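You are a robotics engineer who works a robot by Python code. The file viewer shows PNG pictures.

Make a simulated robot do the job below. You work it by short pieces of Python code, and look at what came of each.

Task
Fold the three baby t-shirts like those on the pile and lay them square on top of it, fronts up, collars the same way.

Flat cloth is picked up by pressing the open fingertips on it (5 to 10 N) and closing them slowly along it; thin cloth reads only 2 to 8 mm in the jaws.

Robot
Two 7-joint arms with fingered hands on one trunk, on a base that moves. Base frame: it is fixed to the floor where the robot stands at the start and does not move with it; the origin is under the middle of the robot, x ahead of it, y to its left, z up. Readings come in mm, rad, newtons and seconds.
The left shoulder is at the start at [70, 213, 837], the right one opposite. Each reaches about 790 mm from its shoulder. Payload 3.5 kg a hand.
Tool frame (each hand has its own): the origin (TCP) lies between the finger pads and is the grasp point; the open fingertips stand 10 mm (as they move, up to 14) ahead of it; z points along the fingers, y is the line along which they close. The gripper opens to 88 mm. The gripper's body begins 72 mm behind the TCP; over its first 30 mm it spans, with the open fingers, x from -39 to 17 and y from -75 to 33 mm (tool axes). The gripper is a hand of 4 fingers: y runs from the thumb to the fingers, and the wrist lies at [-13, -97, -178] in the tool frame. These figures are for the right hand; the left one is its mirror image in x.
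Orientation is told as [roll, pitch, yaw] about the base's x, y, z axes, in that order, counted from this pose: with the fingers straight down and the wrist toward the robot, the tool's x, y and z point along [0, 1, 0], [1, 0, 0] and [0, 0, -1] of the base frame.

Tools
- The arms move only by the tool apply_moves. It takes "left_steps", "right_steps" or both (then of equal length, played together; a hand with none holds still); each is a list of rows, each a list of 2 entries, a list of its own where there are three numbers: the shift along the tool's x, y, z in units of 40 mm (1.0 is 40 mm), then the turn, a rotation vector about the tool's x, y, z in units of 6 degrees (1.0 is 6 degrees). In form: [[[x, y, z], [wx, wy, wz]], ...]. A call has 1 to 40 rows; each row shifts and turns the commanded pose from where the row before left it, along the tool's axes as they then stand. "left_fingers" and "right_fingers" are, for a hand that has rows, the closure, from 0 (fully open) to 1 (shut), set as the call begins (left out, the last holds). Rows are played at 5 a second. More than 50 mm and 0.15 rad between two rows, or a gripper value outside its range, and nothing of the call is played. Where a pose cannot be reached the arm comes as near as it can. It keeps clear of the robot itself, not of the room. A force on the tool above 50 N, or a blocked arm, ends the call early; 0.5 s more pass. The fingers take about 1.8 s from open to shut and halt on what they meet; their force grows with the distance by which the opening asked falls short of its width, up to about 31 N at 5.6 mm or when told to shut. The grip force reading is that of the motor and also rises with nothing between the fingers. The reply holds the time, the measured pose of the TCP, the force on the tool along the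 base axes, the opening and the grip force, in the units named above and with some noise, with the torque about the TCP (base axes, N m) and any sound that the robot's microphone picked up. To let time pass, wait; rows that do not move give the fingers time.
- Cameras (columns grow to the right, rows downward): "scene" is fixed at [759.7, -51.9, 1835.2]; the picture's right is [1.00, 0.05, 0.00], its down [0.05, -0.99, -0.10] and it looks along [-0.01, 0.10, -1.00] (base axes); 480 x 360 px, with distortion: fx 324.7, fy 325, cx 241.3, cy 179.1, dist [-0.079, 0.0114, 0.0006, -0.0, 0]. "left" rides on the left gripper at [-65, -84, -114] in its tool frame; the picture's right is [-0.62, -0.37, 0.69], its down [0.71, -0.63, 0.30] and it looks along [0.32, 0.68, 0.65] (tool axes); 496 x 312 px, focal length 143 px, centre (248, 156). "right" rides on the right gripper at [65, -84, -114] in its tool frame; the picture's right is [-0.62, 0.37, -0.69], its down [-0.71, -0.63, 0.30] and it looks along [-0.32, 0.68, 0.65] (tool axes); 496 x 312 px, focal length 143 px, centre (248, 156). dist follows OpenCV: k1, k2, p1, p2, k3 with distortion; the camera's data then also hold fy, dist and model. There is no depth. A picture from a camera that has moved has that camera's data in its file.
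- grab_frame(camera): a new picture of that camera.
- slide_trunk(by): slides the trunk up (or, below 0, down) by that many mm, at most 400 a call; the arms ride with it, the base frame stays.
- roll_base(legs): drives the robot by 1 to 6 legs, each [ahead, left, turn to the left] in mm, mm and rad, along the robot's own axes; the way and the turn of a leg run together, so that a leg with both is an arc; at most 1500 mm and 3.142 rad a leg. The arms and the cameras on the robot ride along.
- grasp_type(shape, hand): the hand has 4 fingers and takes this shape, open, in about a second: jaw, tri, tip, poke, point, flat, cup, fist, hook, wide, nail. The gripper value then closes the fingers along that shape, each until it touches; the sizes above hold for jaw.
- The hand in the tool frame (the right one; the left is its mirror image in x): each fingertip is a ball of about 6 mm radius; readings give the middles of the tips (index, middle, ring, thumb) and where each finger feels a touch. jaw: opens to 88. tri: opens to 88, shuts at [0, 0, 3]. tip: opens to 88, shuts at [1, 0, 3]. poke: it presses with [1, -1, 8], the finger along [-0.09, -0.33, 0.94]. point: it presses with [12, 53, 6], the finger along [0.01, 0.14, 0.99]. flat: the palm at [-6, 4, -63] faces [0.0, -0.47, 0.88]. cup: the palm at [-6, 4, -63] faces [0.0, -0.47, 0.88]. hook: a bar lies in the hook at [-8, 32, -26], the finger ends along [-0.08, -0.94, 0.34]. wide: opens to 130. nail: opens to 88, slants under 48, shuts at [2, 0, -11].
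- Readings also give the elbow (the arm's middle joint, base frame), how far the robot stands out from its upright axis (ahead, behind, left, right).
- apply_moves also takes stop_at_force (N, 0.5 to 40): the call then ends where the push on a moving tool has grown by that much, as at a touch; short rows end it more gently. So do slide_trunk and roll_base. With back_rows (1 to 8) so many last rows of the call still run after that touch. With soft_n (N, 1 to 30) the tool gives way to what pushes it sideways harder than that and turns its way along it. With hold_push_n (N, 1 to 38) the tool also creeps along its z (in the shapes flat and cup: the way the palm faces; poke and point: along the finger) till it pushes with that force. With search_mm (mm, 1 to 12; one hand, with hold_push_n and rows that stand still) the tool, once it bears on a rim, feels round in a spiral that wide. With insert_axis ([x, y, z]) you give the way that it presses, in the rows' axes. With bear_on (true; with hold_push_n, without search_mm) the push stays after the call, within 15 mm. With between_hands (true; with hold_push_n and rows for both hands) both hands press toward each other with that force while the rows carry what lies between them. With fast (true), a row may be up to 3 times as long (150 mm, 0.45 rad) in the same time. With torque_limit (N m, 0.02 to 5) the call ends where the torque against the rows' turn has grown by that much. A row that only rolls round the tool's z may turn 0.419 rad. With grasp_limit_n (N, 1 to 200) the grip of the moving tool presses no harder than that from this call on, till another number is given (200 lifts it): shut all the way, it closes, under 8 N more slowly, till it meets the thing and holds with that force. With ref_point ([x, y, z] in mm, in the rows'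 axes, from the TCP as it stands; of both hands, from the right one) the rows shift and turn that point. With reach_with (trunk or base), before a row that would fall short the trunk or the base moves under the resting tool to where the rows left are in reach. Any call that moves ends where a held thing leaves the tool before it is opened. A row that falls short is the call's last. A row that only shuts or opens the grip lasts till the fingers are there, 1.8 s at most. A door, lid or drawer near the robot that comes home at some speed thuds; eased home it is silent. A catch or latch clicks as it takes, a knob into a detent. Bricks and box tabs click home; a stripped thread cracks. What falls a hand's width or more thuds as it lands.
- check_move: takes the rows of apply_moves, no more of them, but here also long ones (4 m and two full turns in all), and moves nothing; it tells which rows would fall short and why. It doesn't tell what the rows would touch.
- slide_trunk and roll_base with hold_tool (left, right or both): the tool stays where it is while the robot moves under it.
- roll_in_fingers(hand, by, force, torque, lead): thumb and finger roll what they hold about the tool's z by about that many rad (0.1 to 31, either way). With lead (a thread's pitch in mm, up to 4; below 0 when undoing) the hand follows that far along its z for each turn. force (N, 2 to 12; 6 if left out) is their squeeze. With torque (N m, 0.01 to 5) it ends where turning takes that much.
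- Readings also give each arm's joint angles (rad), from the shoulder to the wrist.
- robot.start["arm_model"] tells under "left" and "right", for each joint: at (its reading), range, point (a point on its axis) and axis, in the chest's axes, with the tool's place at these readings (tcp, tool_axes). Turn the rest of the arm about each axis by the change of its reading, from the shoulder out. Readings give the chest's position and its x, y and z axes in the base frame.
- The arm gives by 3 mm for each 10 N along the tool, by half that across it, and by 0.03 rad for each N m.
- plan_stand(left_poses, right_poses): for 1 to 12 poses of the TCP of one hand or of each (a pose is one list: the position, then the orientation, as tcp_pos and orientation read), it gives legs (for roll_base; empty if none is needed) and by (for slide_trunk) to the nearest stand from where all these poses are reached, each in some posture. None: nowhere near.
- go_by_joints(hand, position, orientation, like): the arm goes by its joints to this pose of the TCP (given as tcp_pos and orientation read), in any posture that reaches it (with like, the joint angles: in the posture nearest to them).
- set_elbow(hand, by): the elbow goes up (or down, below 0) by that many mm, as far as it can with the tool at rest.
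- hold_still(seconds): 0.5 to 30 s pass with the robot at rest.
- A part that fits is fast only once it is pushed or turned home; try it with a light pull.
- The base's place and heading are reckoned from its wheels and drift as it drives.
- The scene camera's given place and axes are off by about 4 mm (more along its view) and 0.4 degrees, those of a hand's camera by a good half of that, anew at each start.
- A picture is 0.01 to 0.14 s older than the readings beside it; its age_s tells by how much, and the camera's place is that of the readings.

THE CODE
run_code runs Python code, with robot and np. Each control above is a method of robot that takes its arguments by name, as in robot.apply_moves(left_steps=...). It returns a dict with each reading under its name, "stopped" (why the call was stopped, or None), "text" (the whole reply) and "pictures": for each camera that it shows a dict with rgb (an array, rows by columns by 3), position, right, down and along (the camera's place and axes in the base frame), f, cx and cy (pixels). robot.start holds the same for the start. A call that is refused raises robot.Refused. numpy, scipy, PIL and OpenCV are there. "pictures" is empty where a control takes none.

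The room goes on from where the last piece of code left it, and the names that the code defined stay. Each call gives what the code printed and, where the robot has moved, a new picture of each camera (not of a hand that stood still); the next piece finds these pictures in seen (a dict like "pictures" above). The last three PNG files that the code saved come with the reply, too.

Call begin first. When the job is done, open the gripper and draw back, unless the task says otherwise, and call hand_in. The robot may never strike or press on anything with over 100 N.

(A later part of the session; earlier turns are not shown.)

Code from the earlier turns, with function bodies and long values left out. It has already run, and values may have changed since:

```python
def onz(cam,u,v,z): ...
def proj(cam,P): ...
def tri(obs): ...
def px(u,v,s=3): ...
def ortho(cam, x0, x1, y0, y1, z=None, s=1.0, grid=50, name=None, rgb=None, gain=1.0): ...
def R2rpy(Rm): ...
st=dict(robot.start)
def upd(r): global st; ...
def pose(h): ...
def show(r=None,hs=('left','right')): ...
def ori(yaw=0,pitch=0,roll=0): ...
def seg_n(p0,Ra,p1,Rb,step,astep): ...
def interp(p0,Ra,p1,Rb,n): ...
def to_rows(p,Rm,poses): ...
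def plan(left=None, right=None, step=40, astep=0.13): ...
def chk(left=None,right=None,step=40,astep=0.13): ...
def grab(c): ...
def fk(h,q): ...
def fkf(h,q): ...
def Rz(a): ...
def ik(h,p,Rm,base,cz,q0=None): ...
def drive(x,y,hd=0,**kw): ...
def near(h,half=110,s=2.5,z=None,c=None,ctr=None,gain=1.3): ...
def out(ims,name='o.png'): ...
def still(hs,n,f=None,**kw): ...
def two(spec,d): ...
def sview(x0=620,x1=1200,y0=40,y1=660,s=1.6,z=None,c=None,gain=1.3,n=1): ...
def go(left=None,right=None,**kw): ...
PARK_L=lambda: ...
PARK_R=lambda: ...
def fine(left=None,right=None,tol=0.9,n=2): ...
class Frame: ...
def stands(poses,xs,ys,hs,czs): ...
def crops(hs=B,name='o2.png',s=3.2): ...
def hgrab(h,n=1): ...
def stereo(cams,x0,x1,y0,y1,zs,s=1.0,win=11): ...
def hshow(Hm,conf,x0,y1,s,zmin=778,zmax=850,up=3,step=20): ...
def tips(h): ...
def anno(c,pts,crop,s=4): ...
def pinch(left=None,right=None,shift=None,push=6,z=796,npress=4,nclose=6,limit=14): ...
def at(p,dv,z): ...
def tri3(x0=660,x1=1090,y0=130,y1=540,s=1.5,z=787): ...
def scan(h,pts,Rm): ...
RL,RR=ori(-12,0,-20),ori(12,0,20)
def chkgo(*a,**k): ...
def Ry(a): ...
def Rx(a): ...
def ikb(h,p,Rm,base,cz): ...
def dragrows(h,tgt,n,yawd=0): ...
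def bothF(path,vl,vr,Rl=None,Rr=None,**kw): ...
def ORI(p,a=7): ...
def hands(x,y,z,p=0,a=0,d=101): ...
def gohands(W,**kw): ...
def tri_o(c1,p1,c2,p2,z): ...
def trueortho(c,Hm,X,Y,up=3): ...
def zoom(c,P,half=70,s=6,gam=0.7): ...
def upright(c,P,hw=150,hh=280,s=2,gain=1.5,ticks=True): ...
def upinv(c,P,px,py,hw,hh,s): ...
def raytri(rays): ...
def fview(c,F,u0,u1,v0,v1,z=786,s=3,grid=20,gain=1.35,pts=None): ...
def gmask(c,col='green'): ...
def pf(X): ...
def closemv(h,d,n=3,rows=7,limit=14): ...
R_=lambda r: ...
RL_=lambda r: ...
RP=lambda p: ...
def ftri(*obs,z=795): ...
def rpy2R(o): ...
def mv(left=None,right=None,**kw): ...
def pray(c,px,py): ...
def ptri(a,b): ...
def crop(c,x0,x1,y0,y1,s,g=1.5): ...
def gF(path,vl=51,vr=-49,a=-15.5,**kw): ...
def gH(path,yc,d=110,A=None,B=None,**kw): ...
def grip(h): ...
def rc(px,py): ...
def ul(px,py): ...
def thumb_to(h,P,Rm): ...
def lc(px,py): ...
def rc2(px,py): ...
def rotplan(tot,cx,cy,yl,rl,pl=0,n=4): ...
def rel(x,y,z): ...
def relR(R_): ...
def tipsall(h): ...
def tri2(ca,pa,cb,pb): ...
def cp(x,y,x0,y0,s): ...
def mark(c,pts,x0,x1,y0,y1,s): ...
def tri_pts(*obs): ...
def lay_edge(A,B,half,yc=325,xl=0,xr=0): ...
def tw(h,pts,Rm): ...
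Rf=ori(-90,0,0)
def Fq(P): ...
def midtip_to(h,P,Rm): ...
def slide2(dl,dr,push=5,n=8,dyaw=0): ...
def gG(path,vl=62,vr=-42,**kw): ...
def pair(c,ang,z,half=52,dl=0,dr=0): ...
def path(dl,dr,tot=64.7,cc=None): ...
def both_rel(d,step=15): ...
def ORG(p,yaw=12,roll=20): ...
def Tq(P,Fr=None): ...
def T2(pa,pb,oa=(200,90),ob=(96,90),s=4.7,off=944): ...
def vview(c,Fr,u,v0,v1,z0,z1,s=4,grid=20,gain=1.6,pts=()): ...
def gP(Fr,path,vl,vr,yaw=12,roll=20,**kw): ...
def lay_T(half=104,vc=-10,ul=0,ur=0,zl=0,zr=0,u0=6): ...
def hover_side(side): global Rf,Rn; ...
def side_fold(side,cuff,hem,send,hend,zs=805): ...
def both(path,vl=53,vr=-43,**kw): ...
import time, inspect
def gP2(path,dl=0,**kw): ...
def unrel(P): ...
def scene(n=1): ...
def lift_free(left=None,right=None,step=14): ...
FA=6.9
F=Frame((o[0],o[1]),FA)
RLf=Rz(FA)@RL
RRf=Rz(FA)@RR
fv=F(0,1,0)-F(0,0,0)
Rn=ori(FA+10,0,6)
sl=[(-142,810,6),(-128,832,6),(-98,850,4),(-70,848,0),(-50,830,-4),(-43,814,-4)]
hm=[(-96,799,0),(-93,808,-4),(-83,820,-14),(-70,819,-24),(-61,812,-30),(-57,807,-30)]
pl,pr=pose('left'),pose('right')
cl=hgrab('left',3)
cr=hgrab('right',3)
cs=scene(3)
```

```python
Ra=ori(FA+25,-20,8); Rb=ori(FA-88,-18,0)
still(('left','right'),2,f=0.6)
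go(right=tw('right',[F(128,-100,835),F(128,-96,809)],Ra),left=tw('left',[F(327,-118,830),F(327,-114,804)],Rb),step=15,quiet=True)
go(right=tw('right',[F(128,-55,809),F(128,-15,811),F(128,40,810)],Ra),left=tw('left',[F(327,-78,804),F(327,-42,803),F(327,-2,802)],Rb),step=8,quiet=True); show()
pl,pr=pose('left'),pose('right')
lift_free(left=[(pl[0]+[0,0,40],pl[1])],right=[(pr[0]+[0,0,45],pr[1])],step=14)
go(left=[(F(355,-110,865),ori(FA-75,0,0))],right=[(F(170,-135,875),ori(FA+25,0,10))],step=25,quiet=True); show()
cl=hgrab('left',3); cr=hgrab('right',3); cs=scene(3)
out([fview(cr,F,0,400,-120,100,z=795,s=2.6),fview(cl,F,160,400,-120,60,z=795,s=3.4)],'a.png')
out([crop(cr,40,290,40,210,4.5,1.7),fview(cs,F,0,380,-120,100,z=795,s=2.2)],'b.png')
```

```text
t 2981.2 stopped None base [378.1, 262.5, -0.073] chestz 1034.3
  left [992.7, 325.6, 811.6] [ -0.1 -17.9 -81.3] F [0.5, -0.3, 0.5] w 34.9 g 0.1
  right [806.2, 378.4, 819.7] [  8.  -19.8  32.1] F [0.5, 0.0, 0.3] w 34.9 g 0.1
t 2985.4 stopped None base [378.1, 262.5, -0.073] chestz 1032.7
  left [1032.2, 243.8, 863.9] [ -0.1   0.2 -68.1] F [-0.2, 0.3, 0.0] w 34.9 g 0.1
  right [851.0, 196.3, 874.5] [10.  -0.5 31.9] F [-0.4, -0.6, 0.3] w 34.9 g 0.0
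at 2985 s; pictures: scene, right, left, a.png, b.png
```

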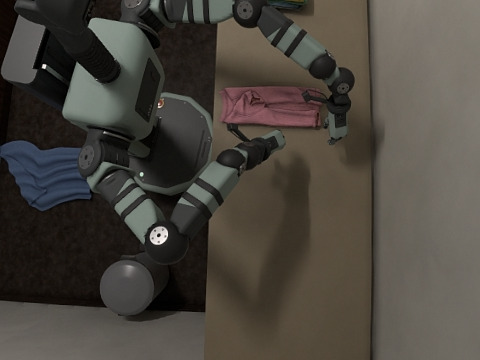

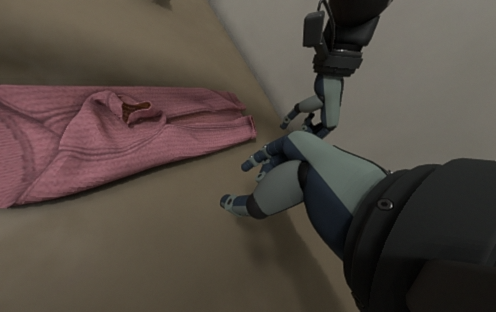

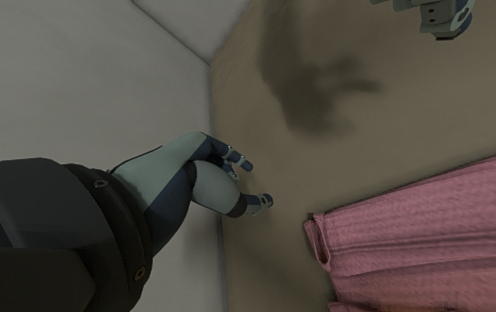

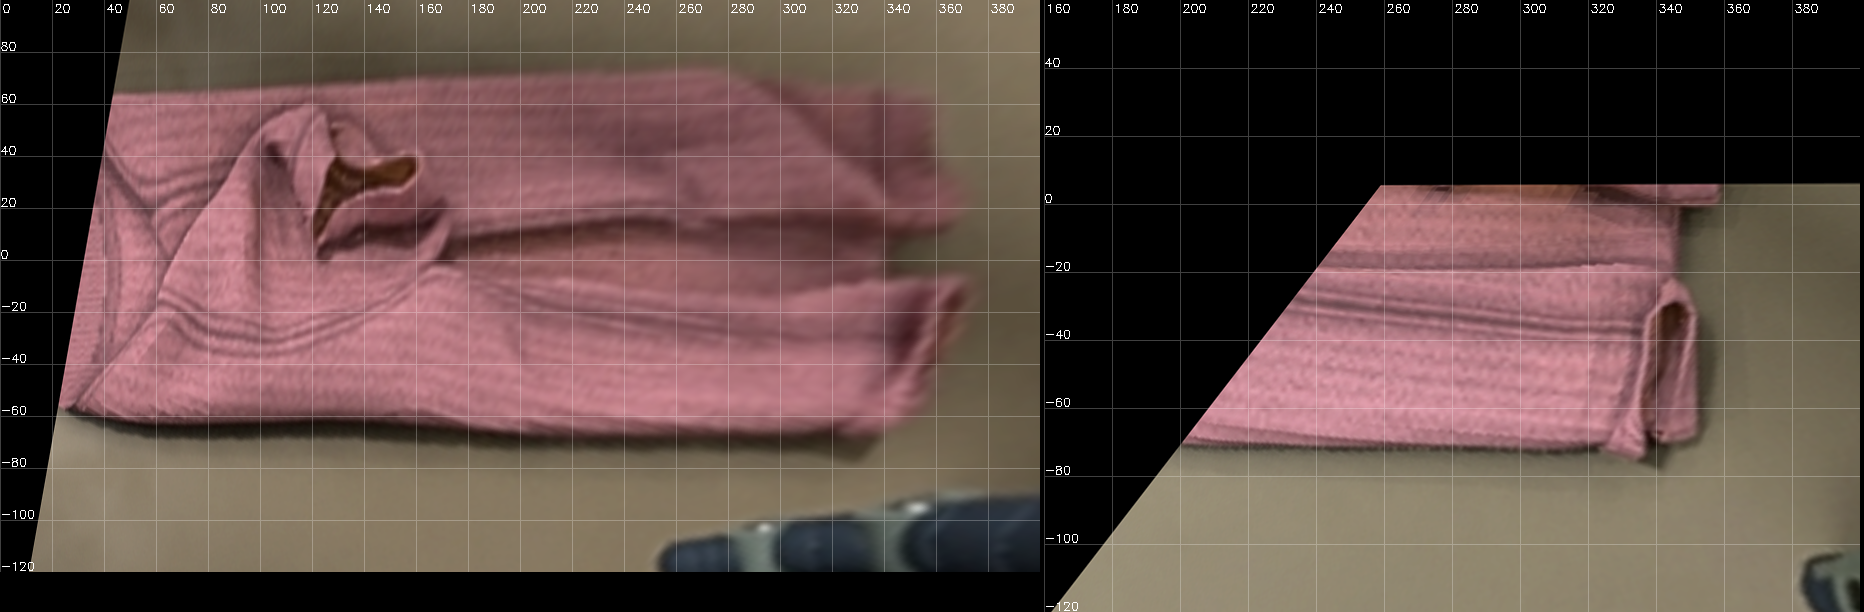

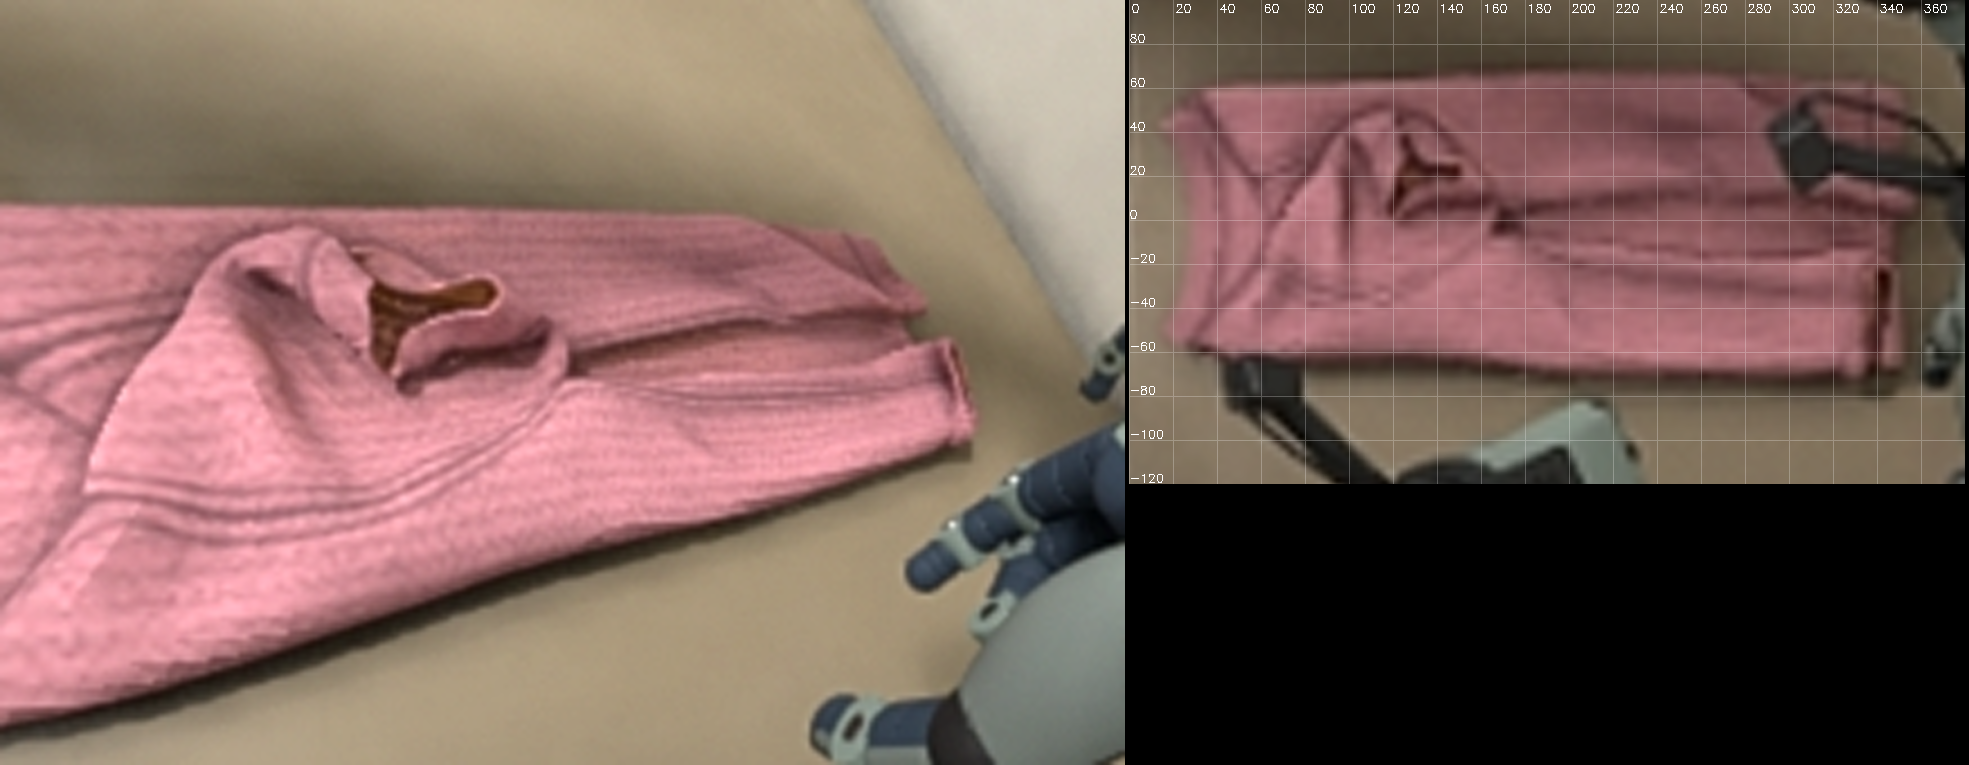

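```python
Rb=ori(FA-60,-18,-5)
go(right=tw('right',[F(136,-30,845),F(136,-22,808)],Ra),left=tw('left',[F(312,-45,835),F(314,-45,801)],Rb),step=15,quiet=True)
go(right=tw('right',[F(135,20,808),F(133,50,807),F(131,80,806)],Ra),left=tw('left',[F(332,-45,800),F(350,-45,799),F(372,-45,798)],Rb),step=7,quiet=True); show()
pl,pr=pose('left'),pose('right')
lift_free(left=[(pl[0]+[0,0,40],pl[1])],right=[(pr[0]+[0,0,45],pr[1])],step=14)
go(left=[(F(355,-110,865),ori(FA-75,0,0))],right=[(F(160,-145,875),ori(FA+25,0,10))],step=25,quiet=True); show()
cl=hgrab('left',3); cr=hgrab('right',3); cs=scene(3)
out([fview(cr,F,0,400,-120,100,z=795,s=2.6),fview(cl,F,160,400,-120,60,z=795,s=3.4)],'a.png')
out([crop(cr,30,280,40,210,4.5,1.7),fview(cs,F,0,380,-120,100,z=795,s=2.2)],'b.png')
```

```text
t 2992.1 stopped None base [378.1, 262.5, -0.073] chestz 1036.3
  left [1056.6, 295.0, 809.2] [ -5.2 -18.1 -53.1] F [-0.5, -0.3, -0.4] w 35.3 g 0.1
  right [802.7, 418.0, 816.3] [  8.3 -20.1  32. ] F [-0.2, 0.3, 0.3] w 34.9 g 0.0
t 2996.4 stopped None base [378.1, 262.5, -0.073] chestz 1034.8
  left [1032.4, 243.4, 865.9] [  0.    0.1 -68. ] F [-0.2, -0.6, -0.3] w 35.3 g 0.0
  right [843.0, 186.5, 874.6] [10.2 -0.3 32. ] F [0.2, -0.5, 0.3] w 34.9 g 0.1
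at 2996 s; pictures: scene, right, a.png, b.png
```

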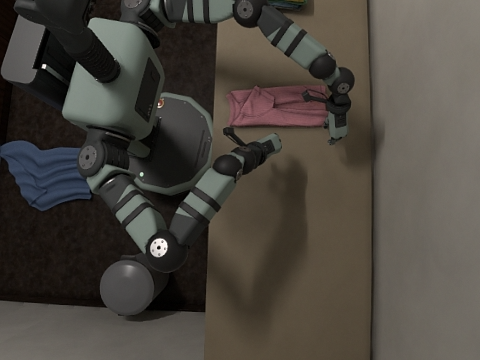

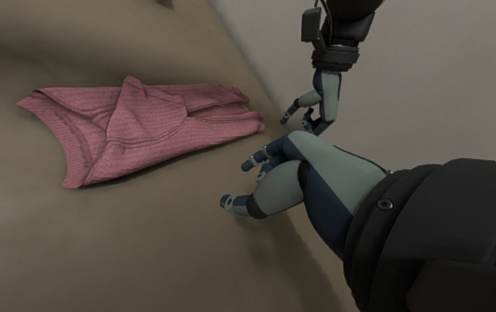

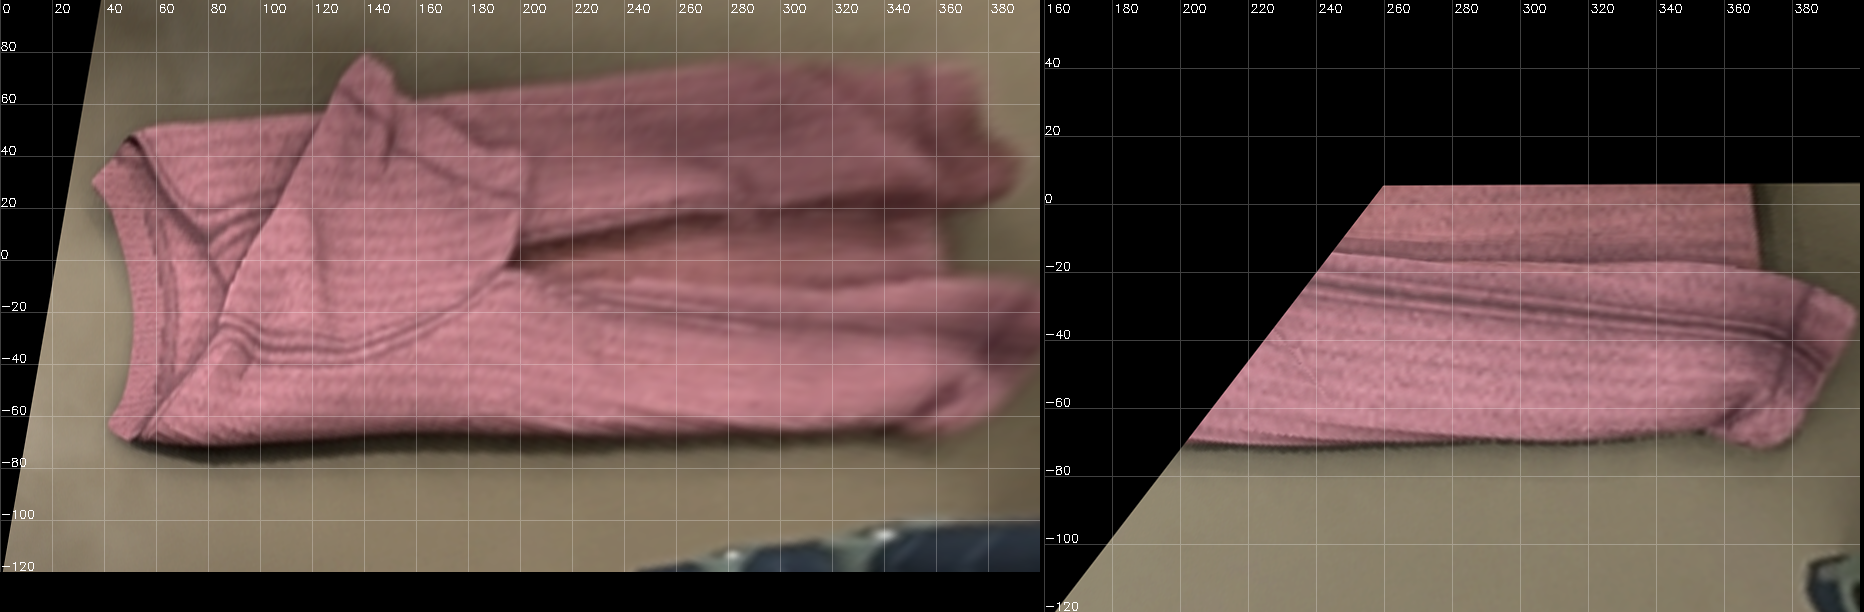

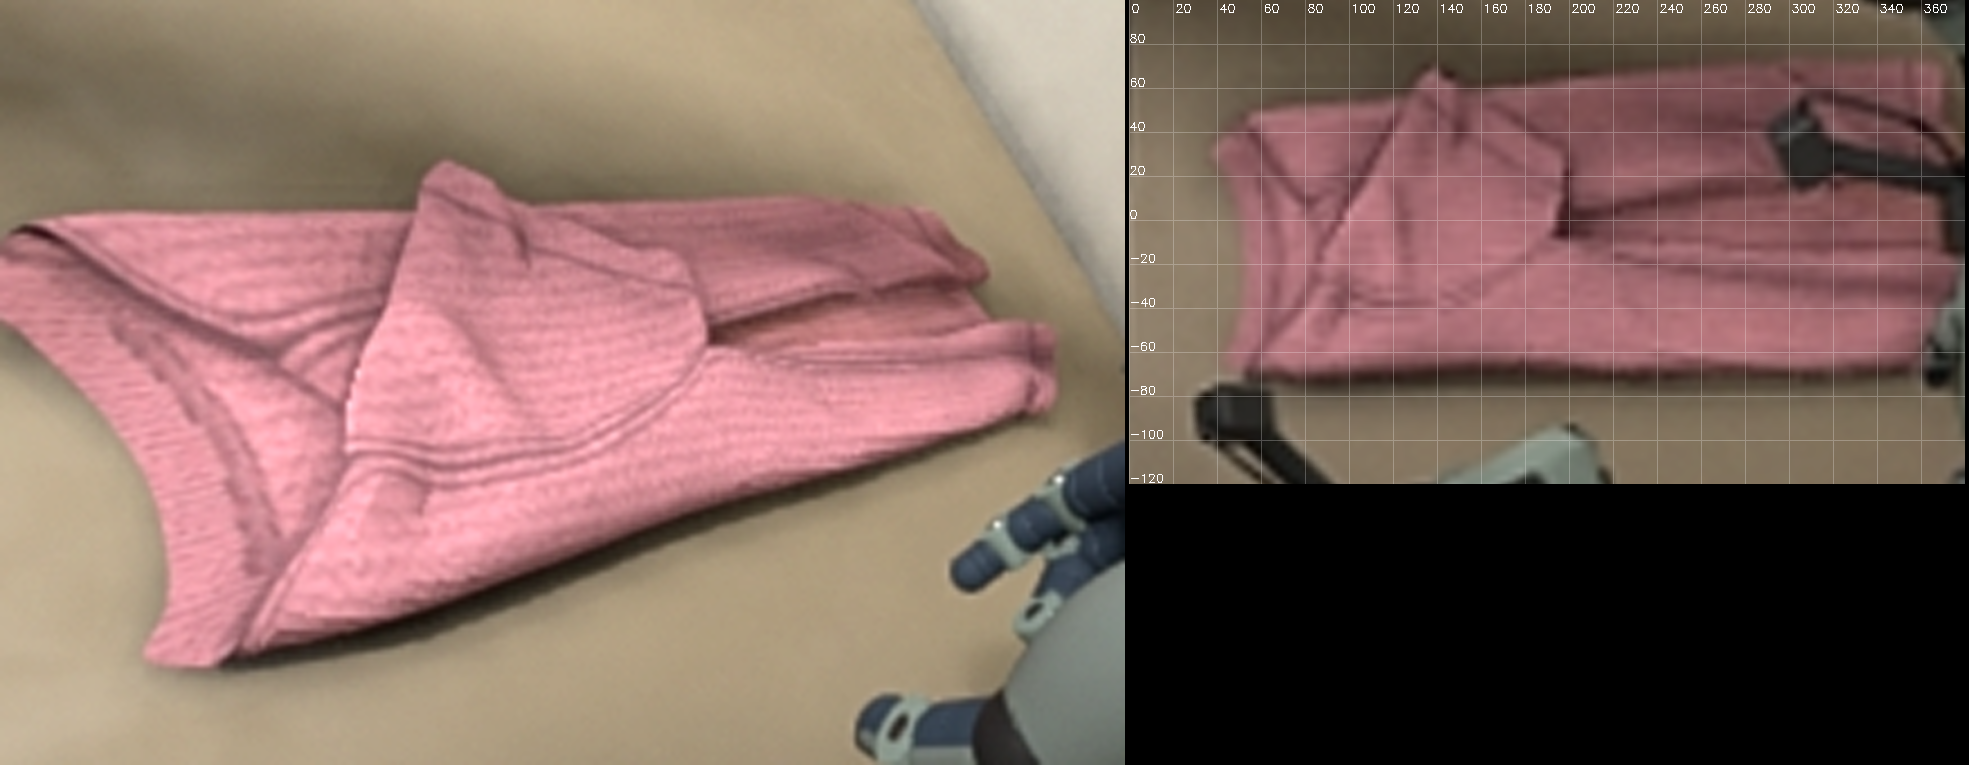

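```python
Ra=ori(FA-20,0,-25); Rb=ori(FA+20,-20,25)
b=F(-280,-5,0); 
go(left=[(F(250,30,900),ori(FA-40,0,-15)),(F(78,34,850),Ra)],right=[(F(160,-145,875),Rb)]+tw('right',[F(128,-24,850)],Rb),step=25,quiet=True,lf=0.92)
go(left=[(F(78,34,802),Ra),(F(78,34,793),Ra)],right=tw('right',[F(128,-24,812),F(128,-24,797)],Rb),step=8,quiet=True); show()
go(right=tw('right',[F(127,-50,795)],Rb),step=4,quiet=True); show()
pr=pose('right')
lift_free(right=[(pr[0]+[0,0,40],pr[1])],step=12)
go(right=[(F(160,-145,875),ori(FA+25,0,10))],step=25,quiet=True)
cr=hgrab('right',3); cs=scene(3)
out([fview(cr,F,20,300,-120,100,z=795,s=3.2),fview(cs,F,20,400,-120,100,z=795,s=2.5)],'a.png')
```

```text
NOT MOVED: left hand would fall short: row 11 (row 11: joint 4 at its end (1 is at the shoulder); short by 34.0 mm and 0.07 rad; the last pose is in reach with the trunk moved by 100.0 mm; with reach_with the robot looks for a place from which the rows are in reach)
left fingertips at the last pose, as now bent (base frame): [[762.0, 349.0, 847.0], [740.0, 379.0, 882.0], [742.0, 394.0, 882.0], [715.0, 360.0, 847.0]]
right fingertips at the last pose, as now bent (base frame): [[835.0, 321.0, 865.0], [814.0, 282.0, 890.0], [818.0, 268.0, 889.0], [796.0, 301.0, 849.0]]
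Traceback (most recent call last):
  File "code526", line 3, in <module>
    go(left=[(F(250,30,900),ori(FA-40,0,-15)),(F(78,34,850),Ra)],right=[(F(160,-145,875),Rb)]+tw('right',[F(128,-24,850)],Rb),step=25,quiet=True,lf=0.92)
    ~~^^^^^^^^^^^^^^^^^^^^^^^^^^^^^^^^^^^^^^^^^^^^^^^^^^^^^^^^^^^^^^^^^^^^^^^^^^^^^^^^^^^^^^^^^^^^^^^^^^^^^^^^^^^^^^^^^^^^^^^^^^^^^^^^^^^^^^^^^^^^^^^^^^^
  File "code23", line 3, in go
    def go(left=None,right=None,**kw): return _go(left,right,**kw)
                                              ~~~^^^^^^^^^^^^^^^^^
  File "code18", line 12, in go
    if not c.startswith('every'): print('NOT MOVED:',c); raise RuntimeError('unreachable')
                                                         ^^^^^^^^^^^^^^^^^^^^^^^^^^^^^^^^^
RuntimeError: unreachable
at 2996 s; pictures: scene
```

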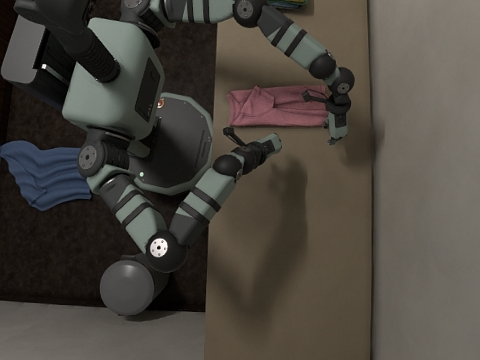

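```python
go(left=[(F(250,40,910),ori(FA-40,0,-15))],right=[(F(170,-130,900),ori(FA+10,0,15))],step=25,quiet=True,lf=0.92)
b=F(-335,-5,0); drive(b[0],b[1],FA+2)
go(left=[(F(130,50,890),Ra),(F(78,34,850),Ra)],right=[(F(140,-90,875),Rb)]+tw('right',[F(128,-24,850)],Rb),step=25,quiet=True); still(('left','right'),2)
cr=hgrab('right',2); cl=hgrab('left',2)
out([fview(cl,F,20,260,-120,100,z=795,s=3.2,pts=tips('left')),fview(cr,F,20,260,-120,100,z=795,s=3.2,pts=tips('right'))],'b.png')
go(left=[(F(78,34,802),Ra),(F(78,34,793),Ra)],right=tw('right',[F(128,-24,812),F(128,-24,797)],Rb),step=8,quiet=True); show()
go(right=tw('right',[F(127,-50,795)],Rb),step=4,quiet=True); show()
pr=pose('right')
lift_free(right=[(pr[0]+[0,0,40],pr[1])],step=12)
go(right=[(F(160,-145,875),ori(FA+25,0,10))],step=25,quiet=True)
cr=hgrab('right',3); cs=scene(3)
out([fview(cr,F,20,300,-120,100,z=795,s=3.2),fview(cs,F,20,400,-120,100,z=795,s=2.5)],'a.png')
```

```text
base [334.1, 271.1, 0.15] None
t 3006.3 stopped None base [334.1, 271.2, 0.15] chestz 1039.6
  left [740.0, 353.3, 793.8] [-25.2   0.  -13.1] F [-0.5, -0.3, 0.9] w 6.4 g 0.1
  right [814.9, 310.6, 805.8] [ 25.2 -20.5  27. ] F [0.2, 0.1, -0.3] w 35.0 g 0.1
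t 3008.2 stopped None base [334.1, 271.1, 0.15] chestz 1039.5
  left [739.9, 353.2, 793.3] [-25.2   0.1 -13.1] F [-0.1, 0.7, 0.1] w 6.4 g 1.9
  right [817.2, 285.9, 806.9] [ 25.1 -19.7  26.8] F [-0.3, 0.8, -0.6] w 35.0 g 0.0
at 3011 s; pictures: scene, left, b.png, a.png
```

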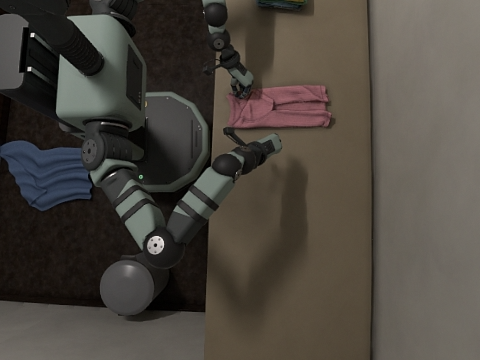

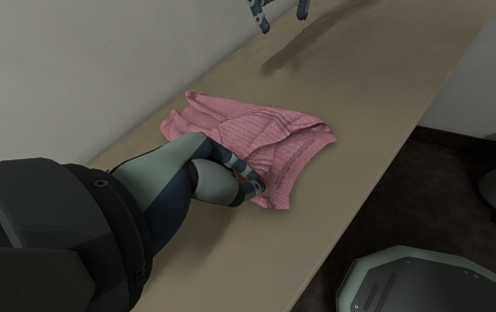

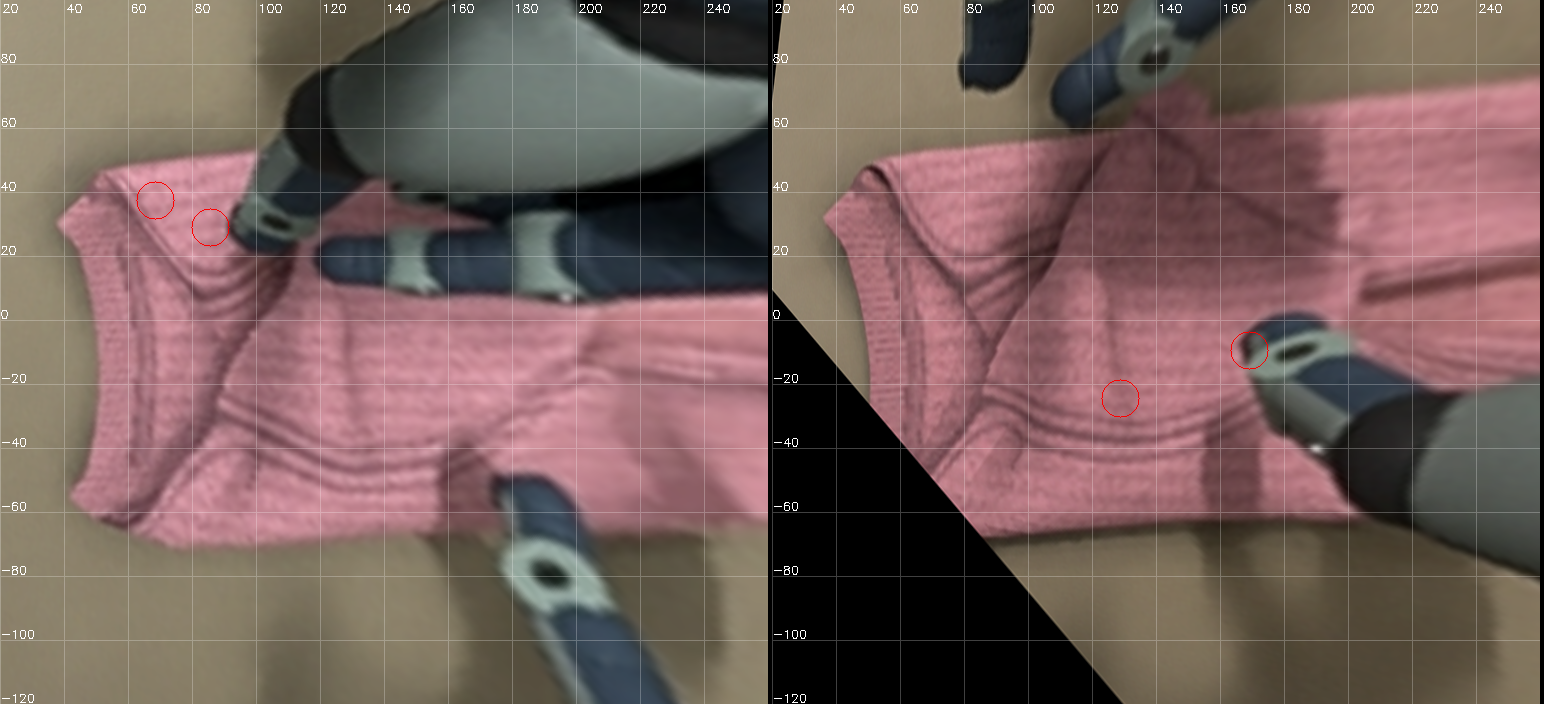

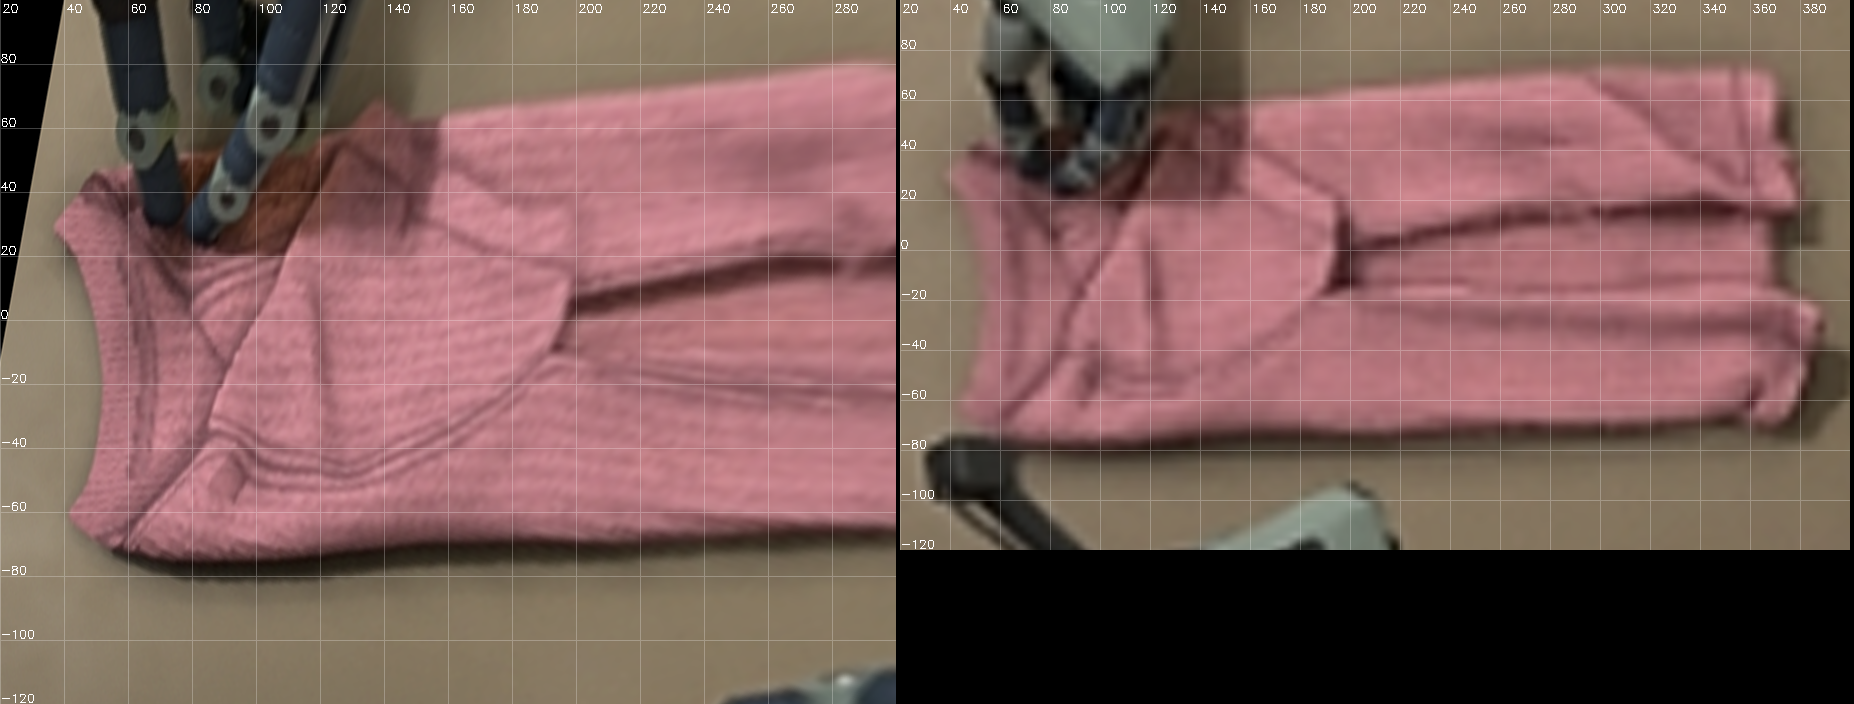

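```python
go(right=[(F(140,-90,875),Rb)]+tw('right',[F(122,-24,850),F(122,-24,812)],Rb),step=25,quiet=True)
go(right=tw('right',[F(122,-24,796)],Rb),step=8,quiet=True)
go(right=tw('right',[F(122,-50,795)],Rb),step=4,quiet=True); show()
pl,pr=pose('left'),pose('right')
try: go(left=[(pl[0]+[0,0,6],pl[1])],right=[(pr[0]+[0,0,8],pr[1])],step=4,quiet=True,lf=0.8)
except RuntimeError as e: print(e)
lift_free(left=[(pl[0]+[0,0,45],pl[1])],right=[(pr[0]+[0,0,45],pr[1])],step=12)
go(left=[(F(250,120,900),RLf)],right=[(F(250,-130,900),RRf)],step=25,quiet=True,lf=0.72,rf=0.72)
cl=hgrab('left',3); cr=hgrab('right',3); cs=scene(3)
out([fview(cl,F,20,420,-120,110,z=793,s=2.4),fview(cr,F,20,420,-120,110,z=793,s=2.4)],'a.png')
out([fview(cs,F,20,420,-120,110,z=792,s=3)],'b.png'); print(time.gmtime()[3:6])
```

```text
t 3015.6 stopped None base [334.1, 271.2, 0.15] chestz 1041.0
  left [740.0, 353.8, 792.4] [-24.6  -0.2 -13. ] F [-0.5, 0.4, 1.0] w 3.9 g 0.6
  right [812.7, 284.7, 804.3] [ 25.1 -20.1  27. ] F [-0.5, 0.4, -0.4] w 35.0 g 0.1
(12, 32, 45)
at 3020 s; pictures: scene, right, left, a.png, b.png
```

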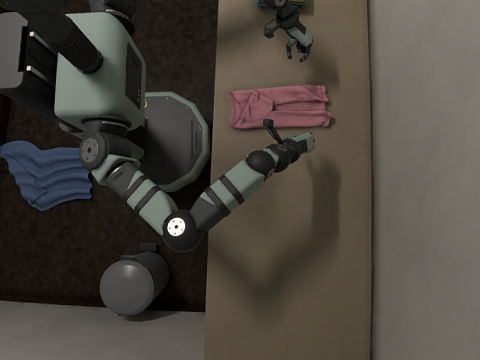

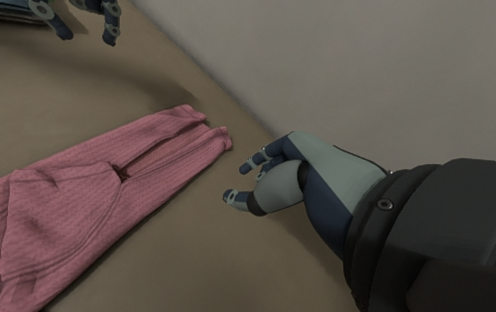

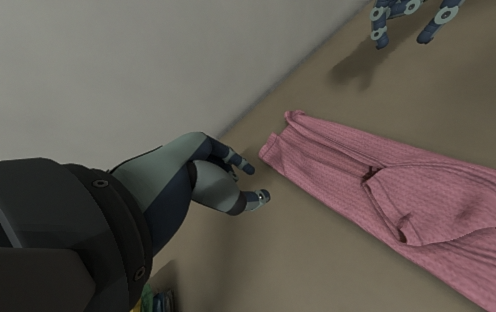

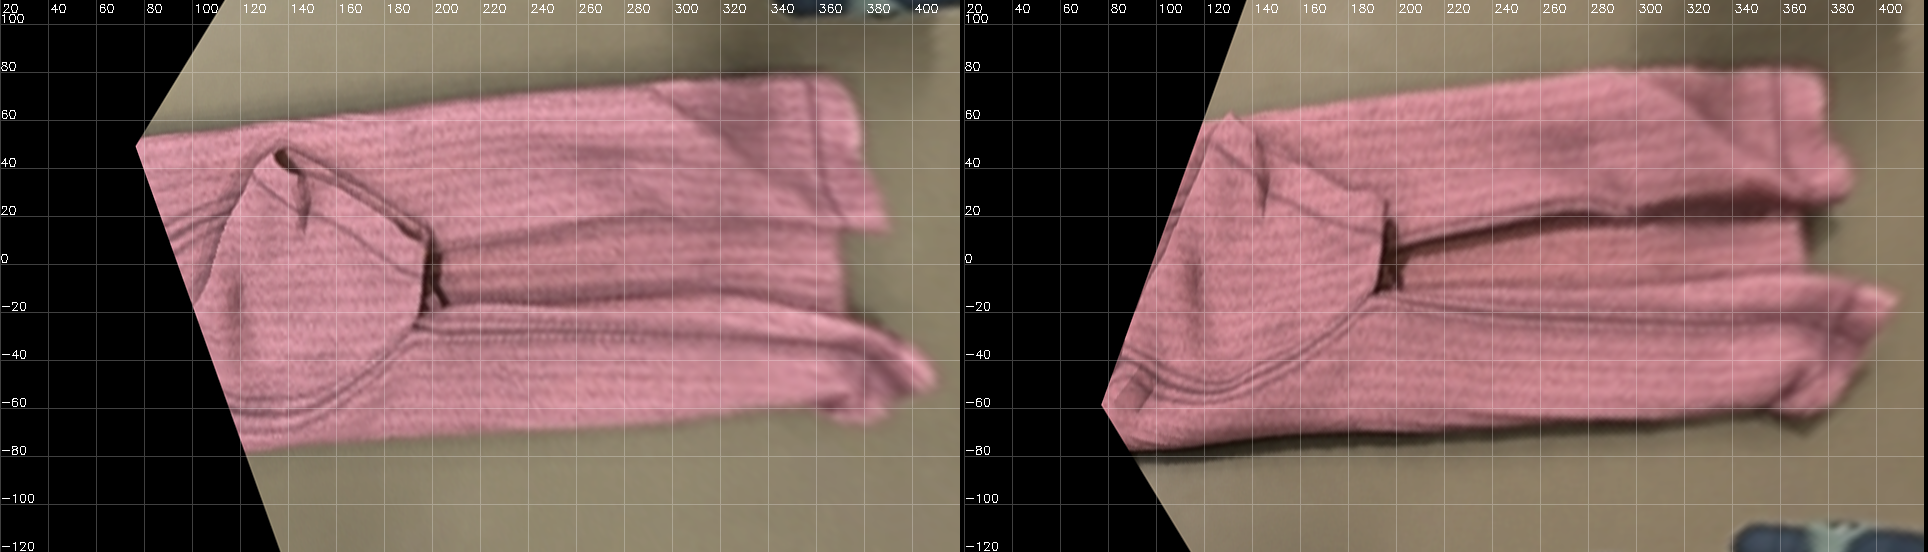

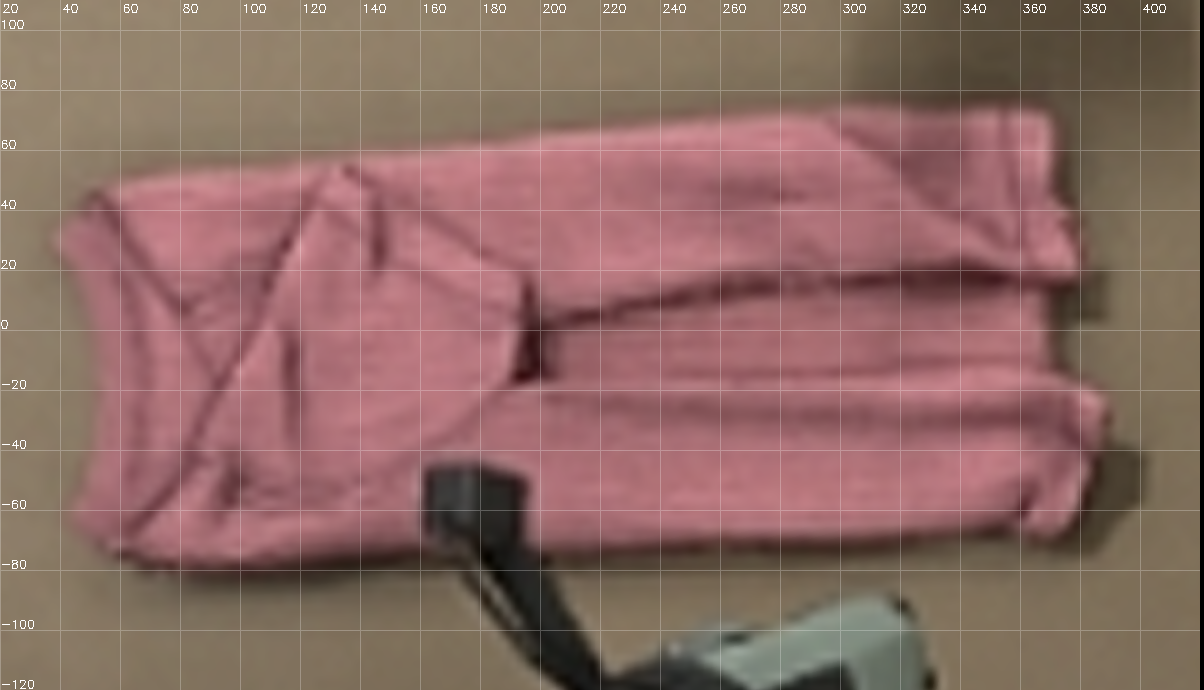

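```python
o=F(24,-17.1,0); FA=10.6; F=Frame((o[0],o[1]),FA)
RLf=Rz(FA)@RL; RRf=Rz(FA)@RR; fv=F(0,1,0)-F(0,0,0); fu=F(1,0,0)-F(0,0,0)
b=F(-292,0,0); drive(b[0],b[1],FA)
go(left=[(F(324,52,850),RLf)],right=[(F(324,-46,850),RRf)],step=25,quiet=True,lf=0.73,rf=0.73); still(('left','right'),2); show()
cl=hgrab('left',3); cr=hgrab('right',3); cs=scene(2)
out([fview(cl,F,220,400,-100,100,z=792,s=3.5,pts=tips('left')),fview(cr,F,220,400,-100,100,z=792,s=3.5,pts=tips('right')),fview(cs,F,0,220,-100,100,z=792,s=3)],'a.png')
```

```text
base [404.4, 243.1, 0.189] None
t 3023.7 stopped None base [404.4, 243.1, 0.189] chestz 1040.4
  left [999.1, 406.7, 850.4] [-20.1   0.2  -1.7] F [-0.6, -0.2, -0.4] w 24.2 g 0.1
  right [1018.0, 312.2, 850.8] [20.   0.1 22.6] F [0.2, 0.2, -0.1] w 24.6 g 0.0
at 3024 s; pictures: scene, right, left, a.png
```

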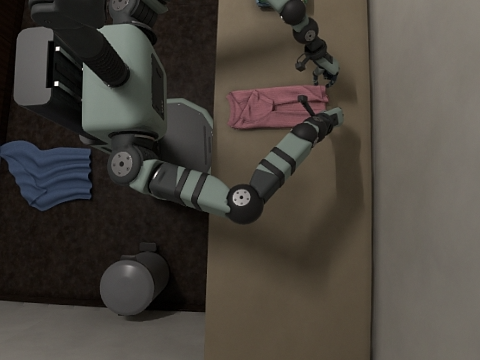

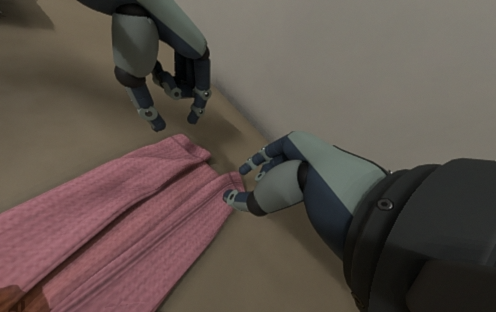

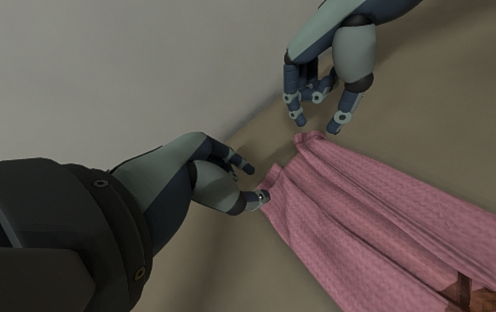

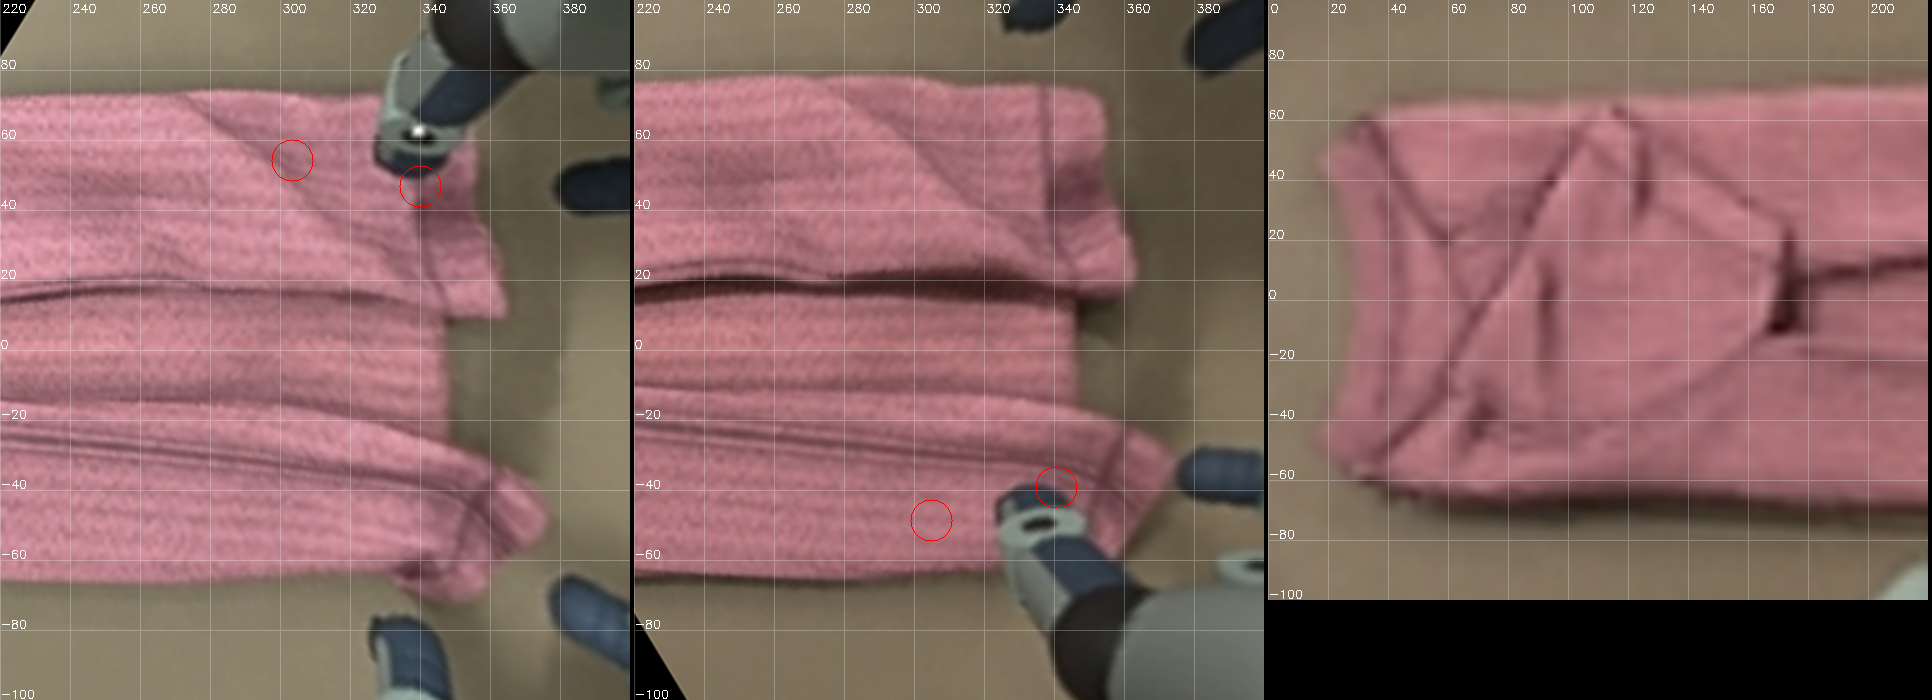

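```python
pinch(left=(F(325,55,0),RLf),right=(F(326,-44,0),RRf),push=7.5,z=797,limit=12)
def b2(path,vl=53,vr=-45,**kw): return go(left=[(F(u,vl,z),RLf) for u,z in path],right=[(F(u,vr,z),RRf) for u,z in path],quiet=True,**kw)
b2([(325,805),(320,828),(308,853)],54,-45,step=10); show(); print([st[h+'_fingertips'][::3] for h in ('left','right')])
cl=hgrab('left',2); cr=hgrab('right',2)
out([crop(cl,200,420,90,290,4.2),crop(cr,90,310,90,290,4.2)],'a.png')
```

```text
t 3026.6 stopped None base [404.3, 243.0, 0.189] chestz 1039.7
  left [1000.1, 409.2, 795.5] [-19.9  -0.2  -1.1] F [-0.6, 0.2, 6.3] w 22.2 g 0.0
  right [1020.6, 315.4, 793.4] [19.8 -0.5 22.6] F [-0.8, -1.5, 6.8] w 24.6 g 0.0
t 3028.3 stopped None base [404.4, 243.1, 0.189] chestz 1039.7
  left [1001.4, 409.0, 793.9] [-20.    0.   -1.1] F [-0.2, 1.1, 8.0] w 0.1 g 11.8
  right [1021.3, 316.4, 793.1] [20.  -0.8 22.6] F [-0.2, -0.3, 9.0] w 0.1 g 7.2
[[[-2.3, 3.4, 3.6], [-1.1, -8.5, 2.8]], [[0.5, 7.1, 3.6], [0.6, -7.1, 5.3]]]
t 3030.5 stopped None base [404.3, 243.0, 0.189] chestz 1038.4
  left [982.5, 406.1, 848.7] [-20.2   0.2  -1.7] F [0.6, 0.6, 0.0] w 0.1 g 12.1
  right [1002.4, 308.4, 848.3] [19.8  0.3 22.5] F [0.1, -0.2, -0.1] w 0.1 g 12.1
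[[[-2.4, 2.5, 2.3], [-1.1, -8.5, 2.8]], [[1.7, 6.2, 3.3], [1.0, -7.3, 2.3]]]
at 3031 s; pictures: scene, right, left, a.png
```

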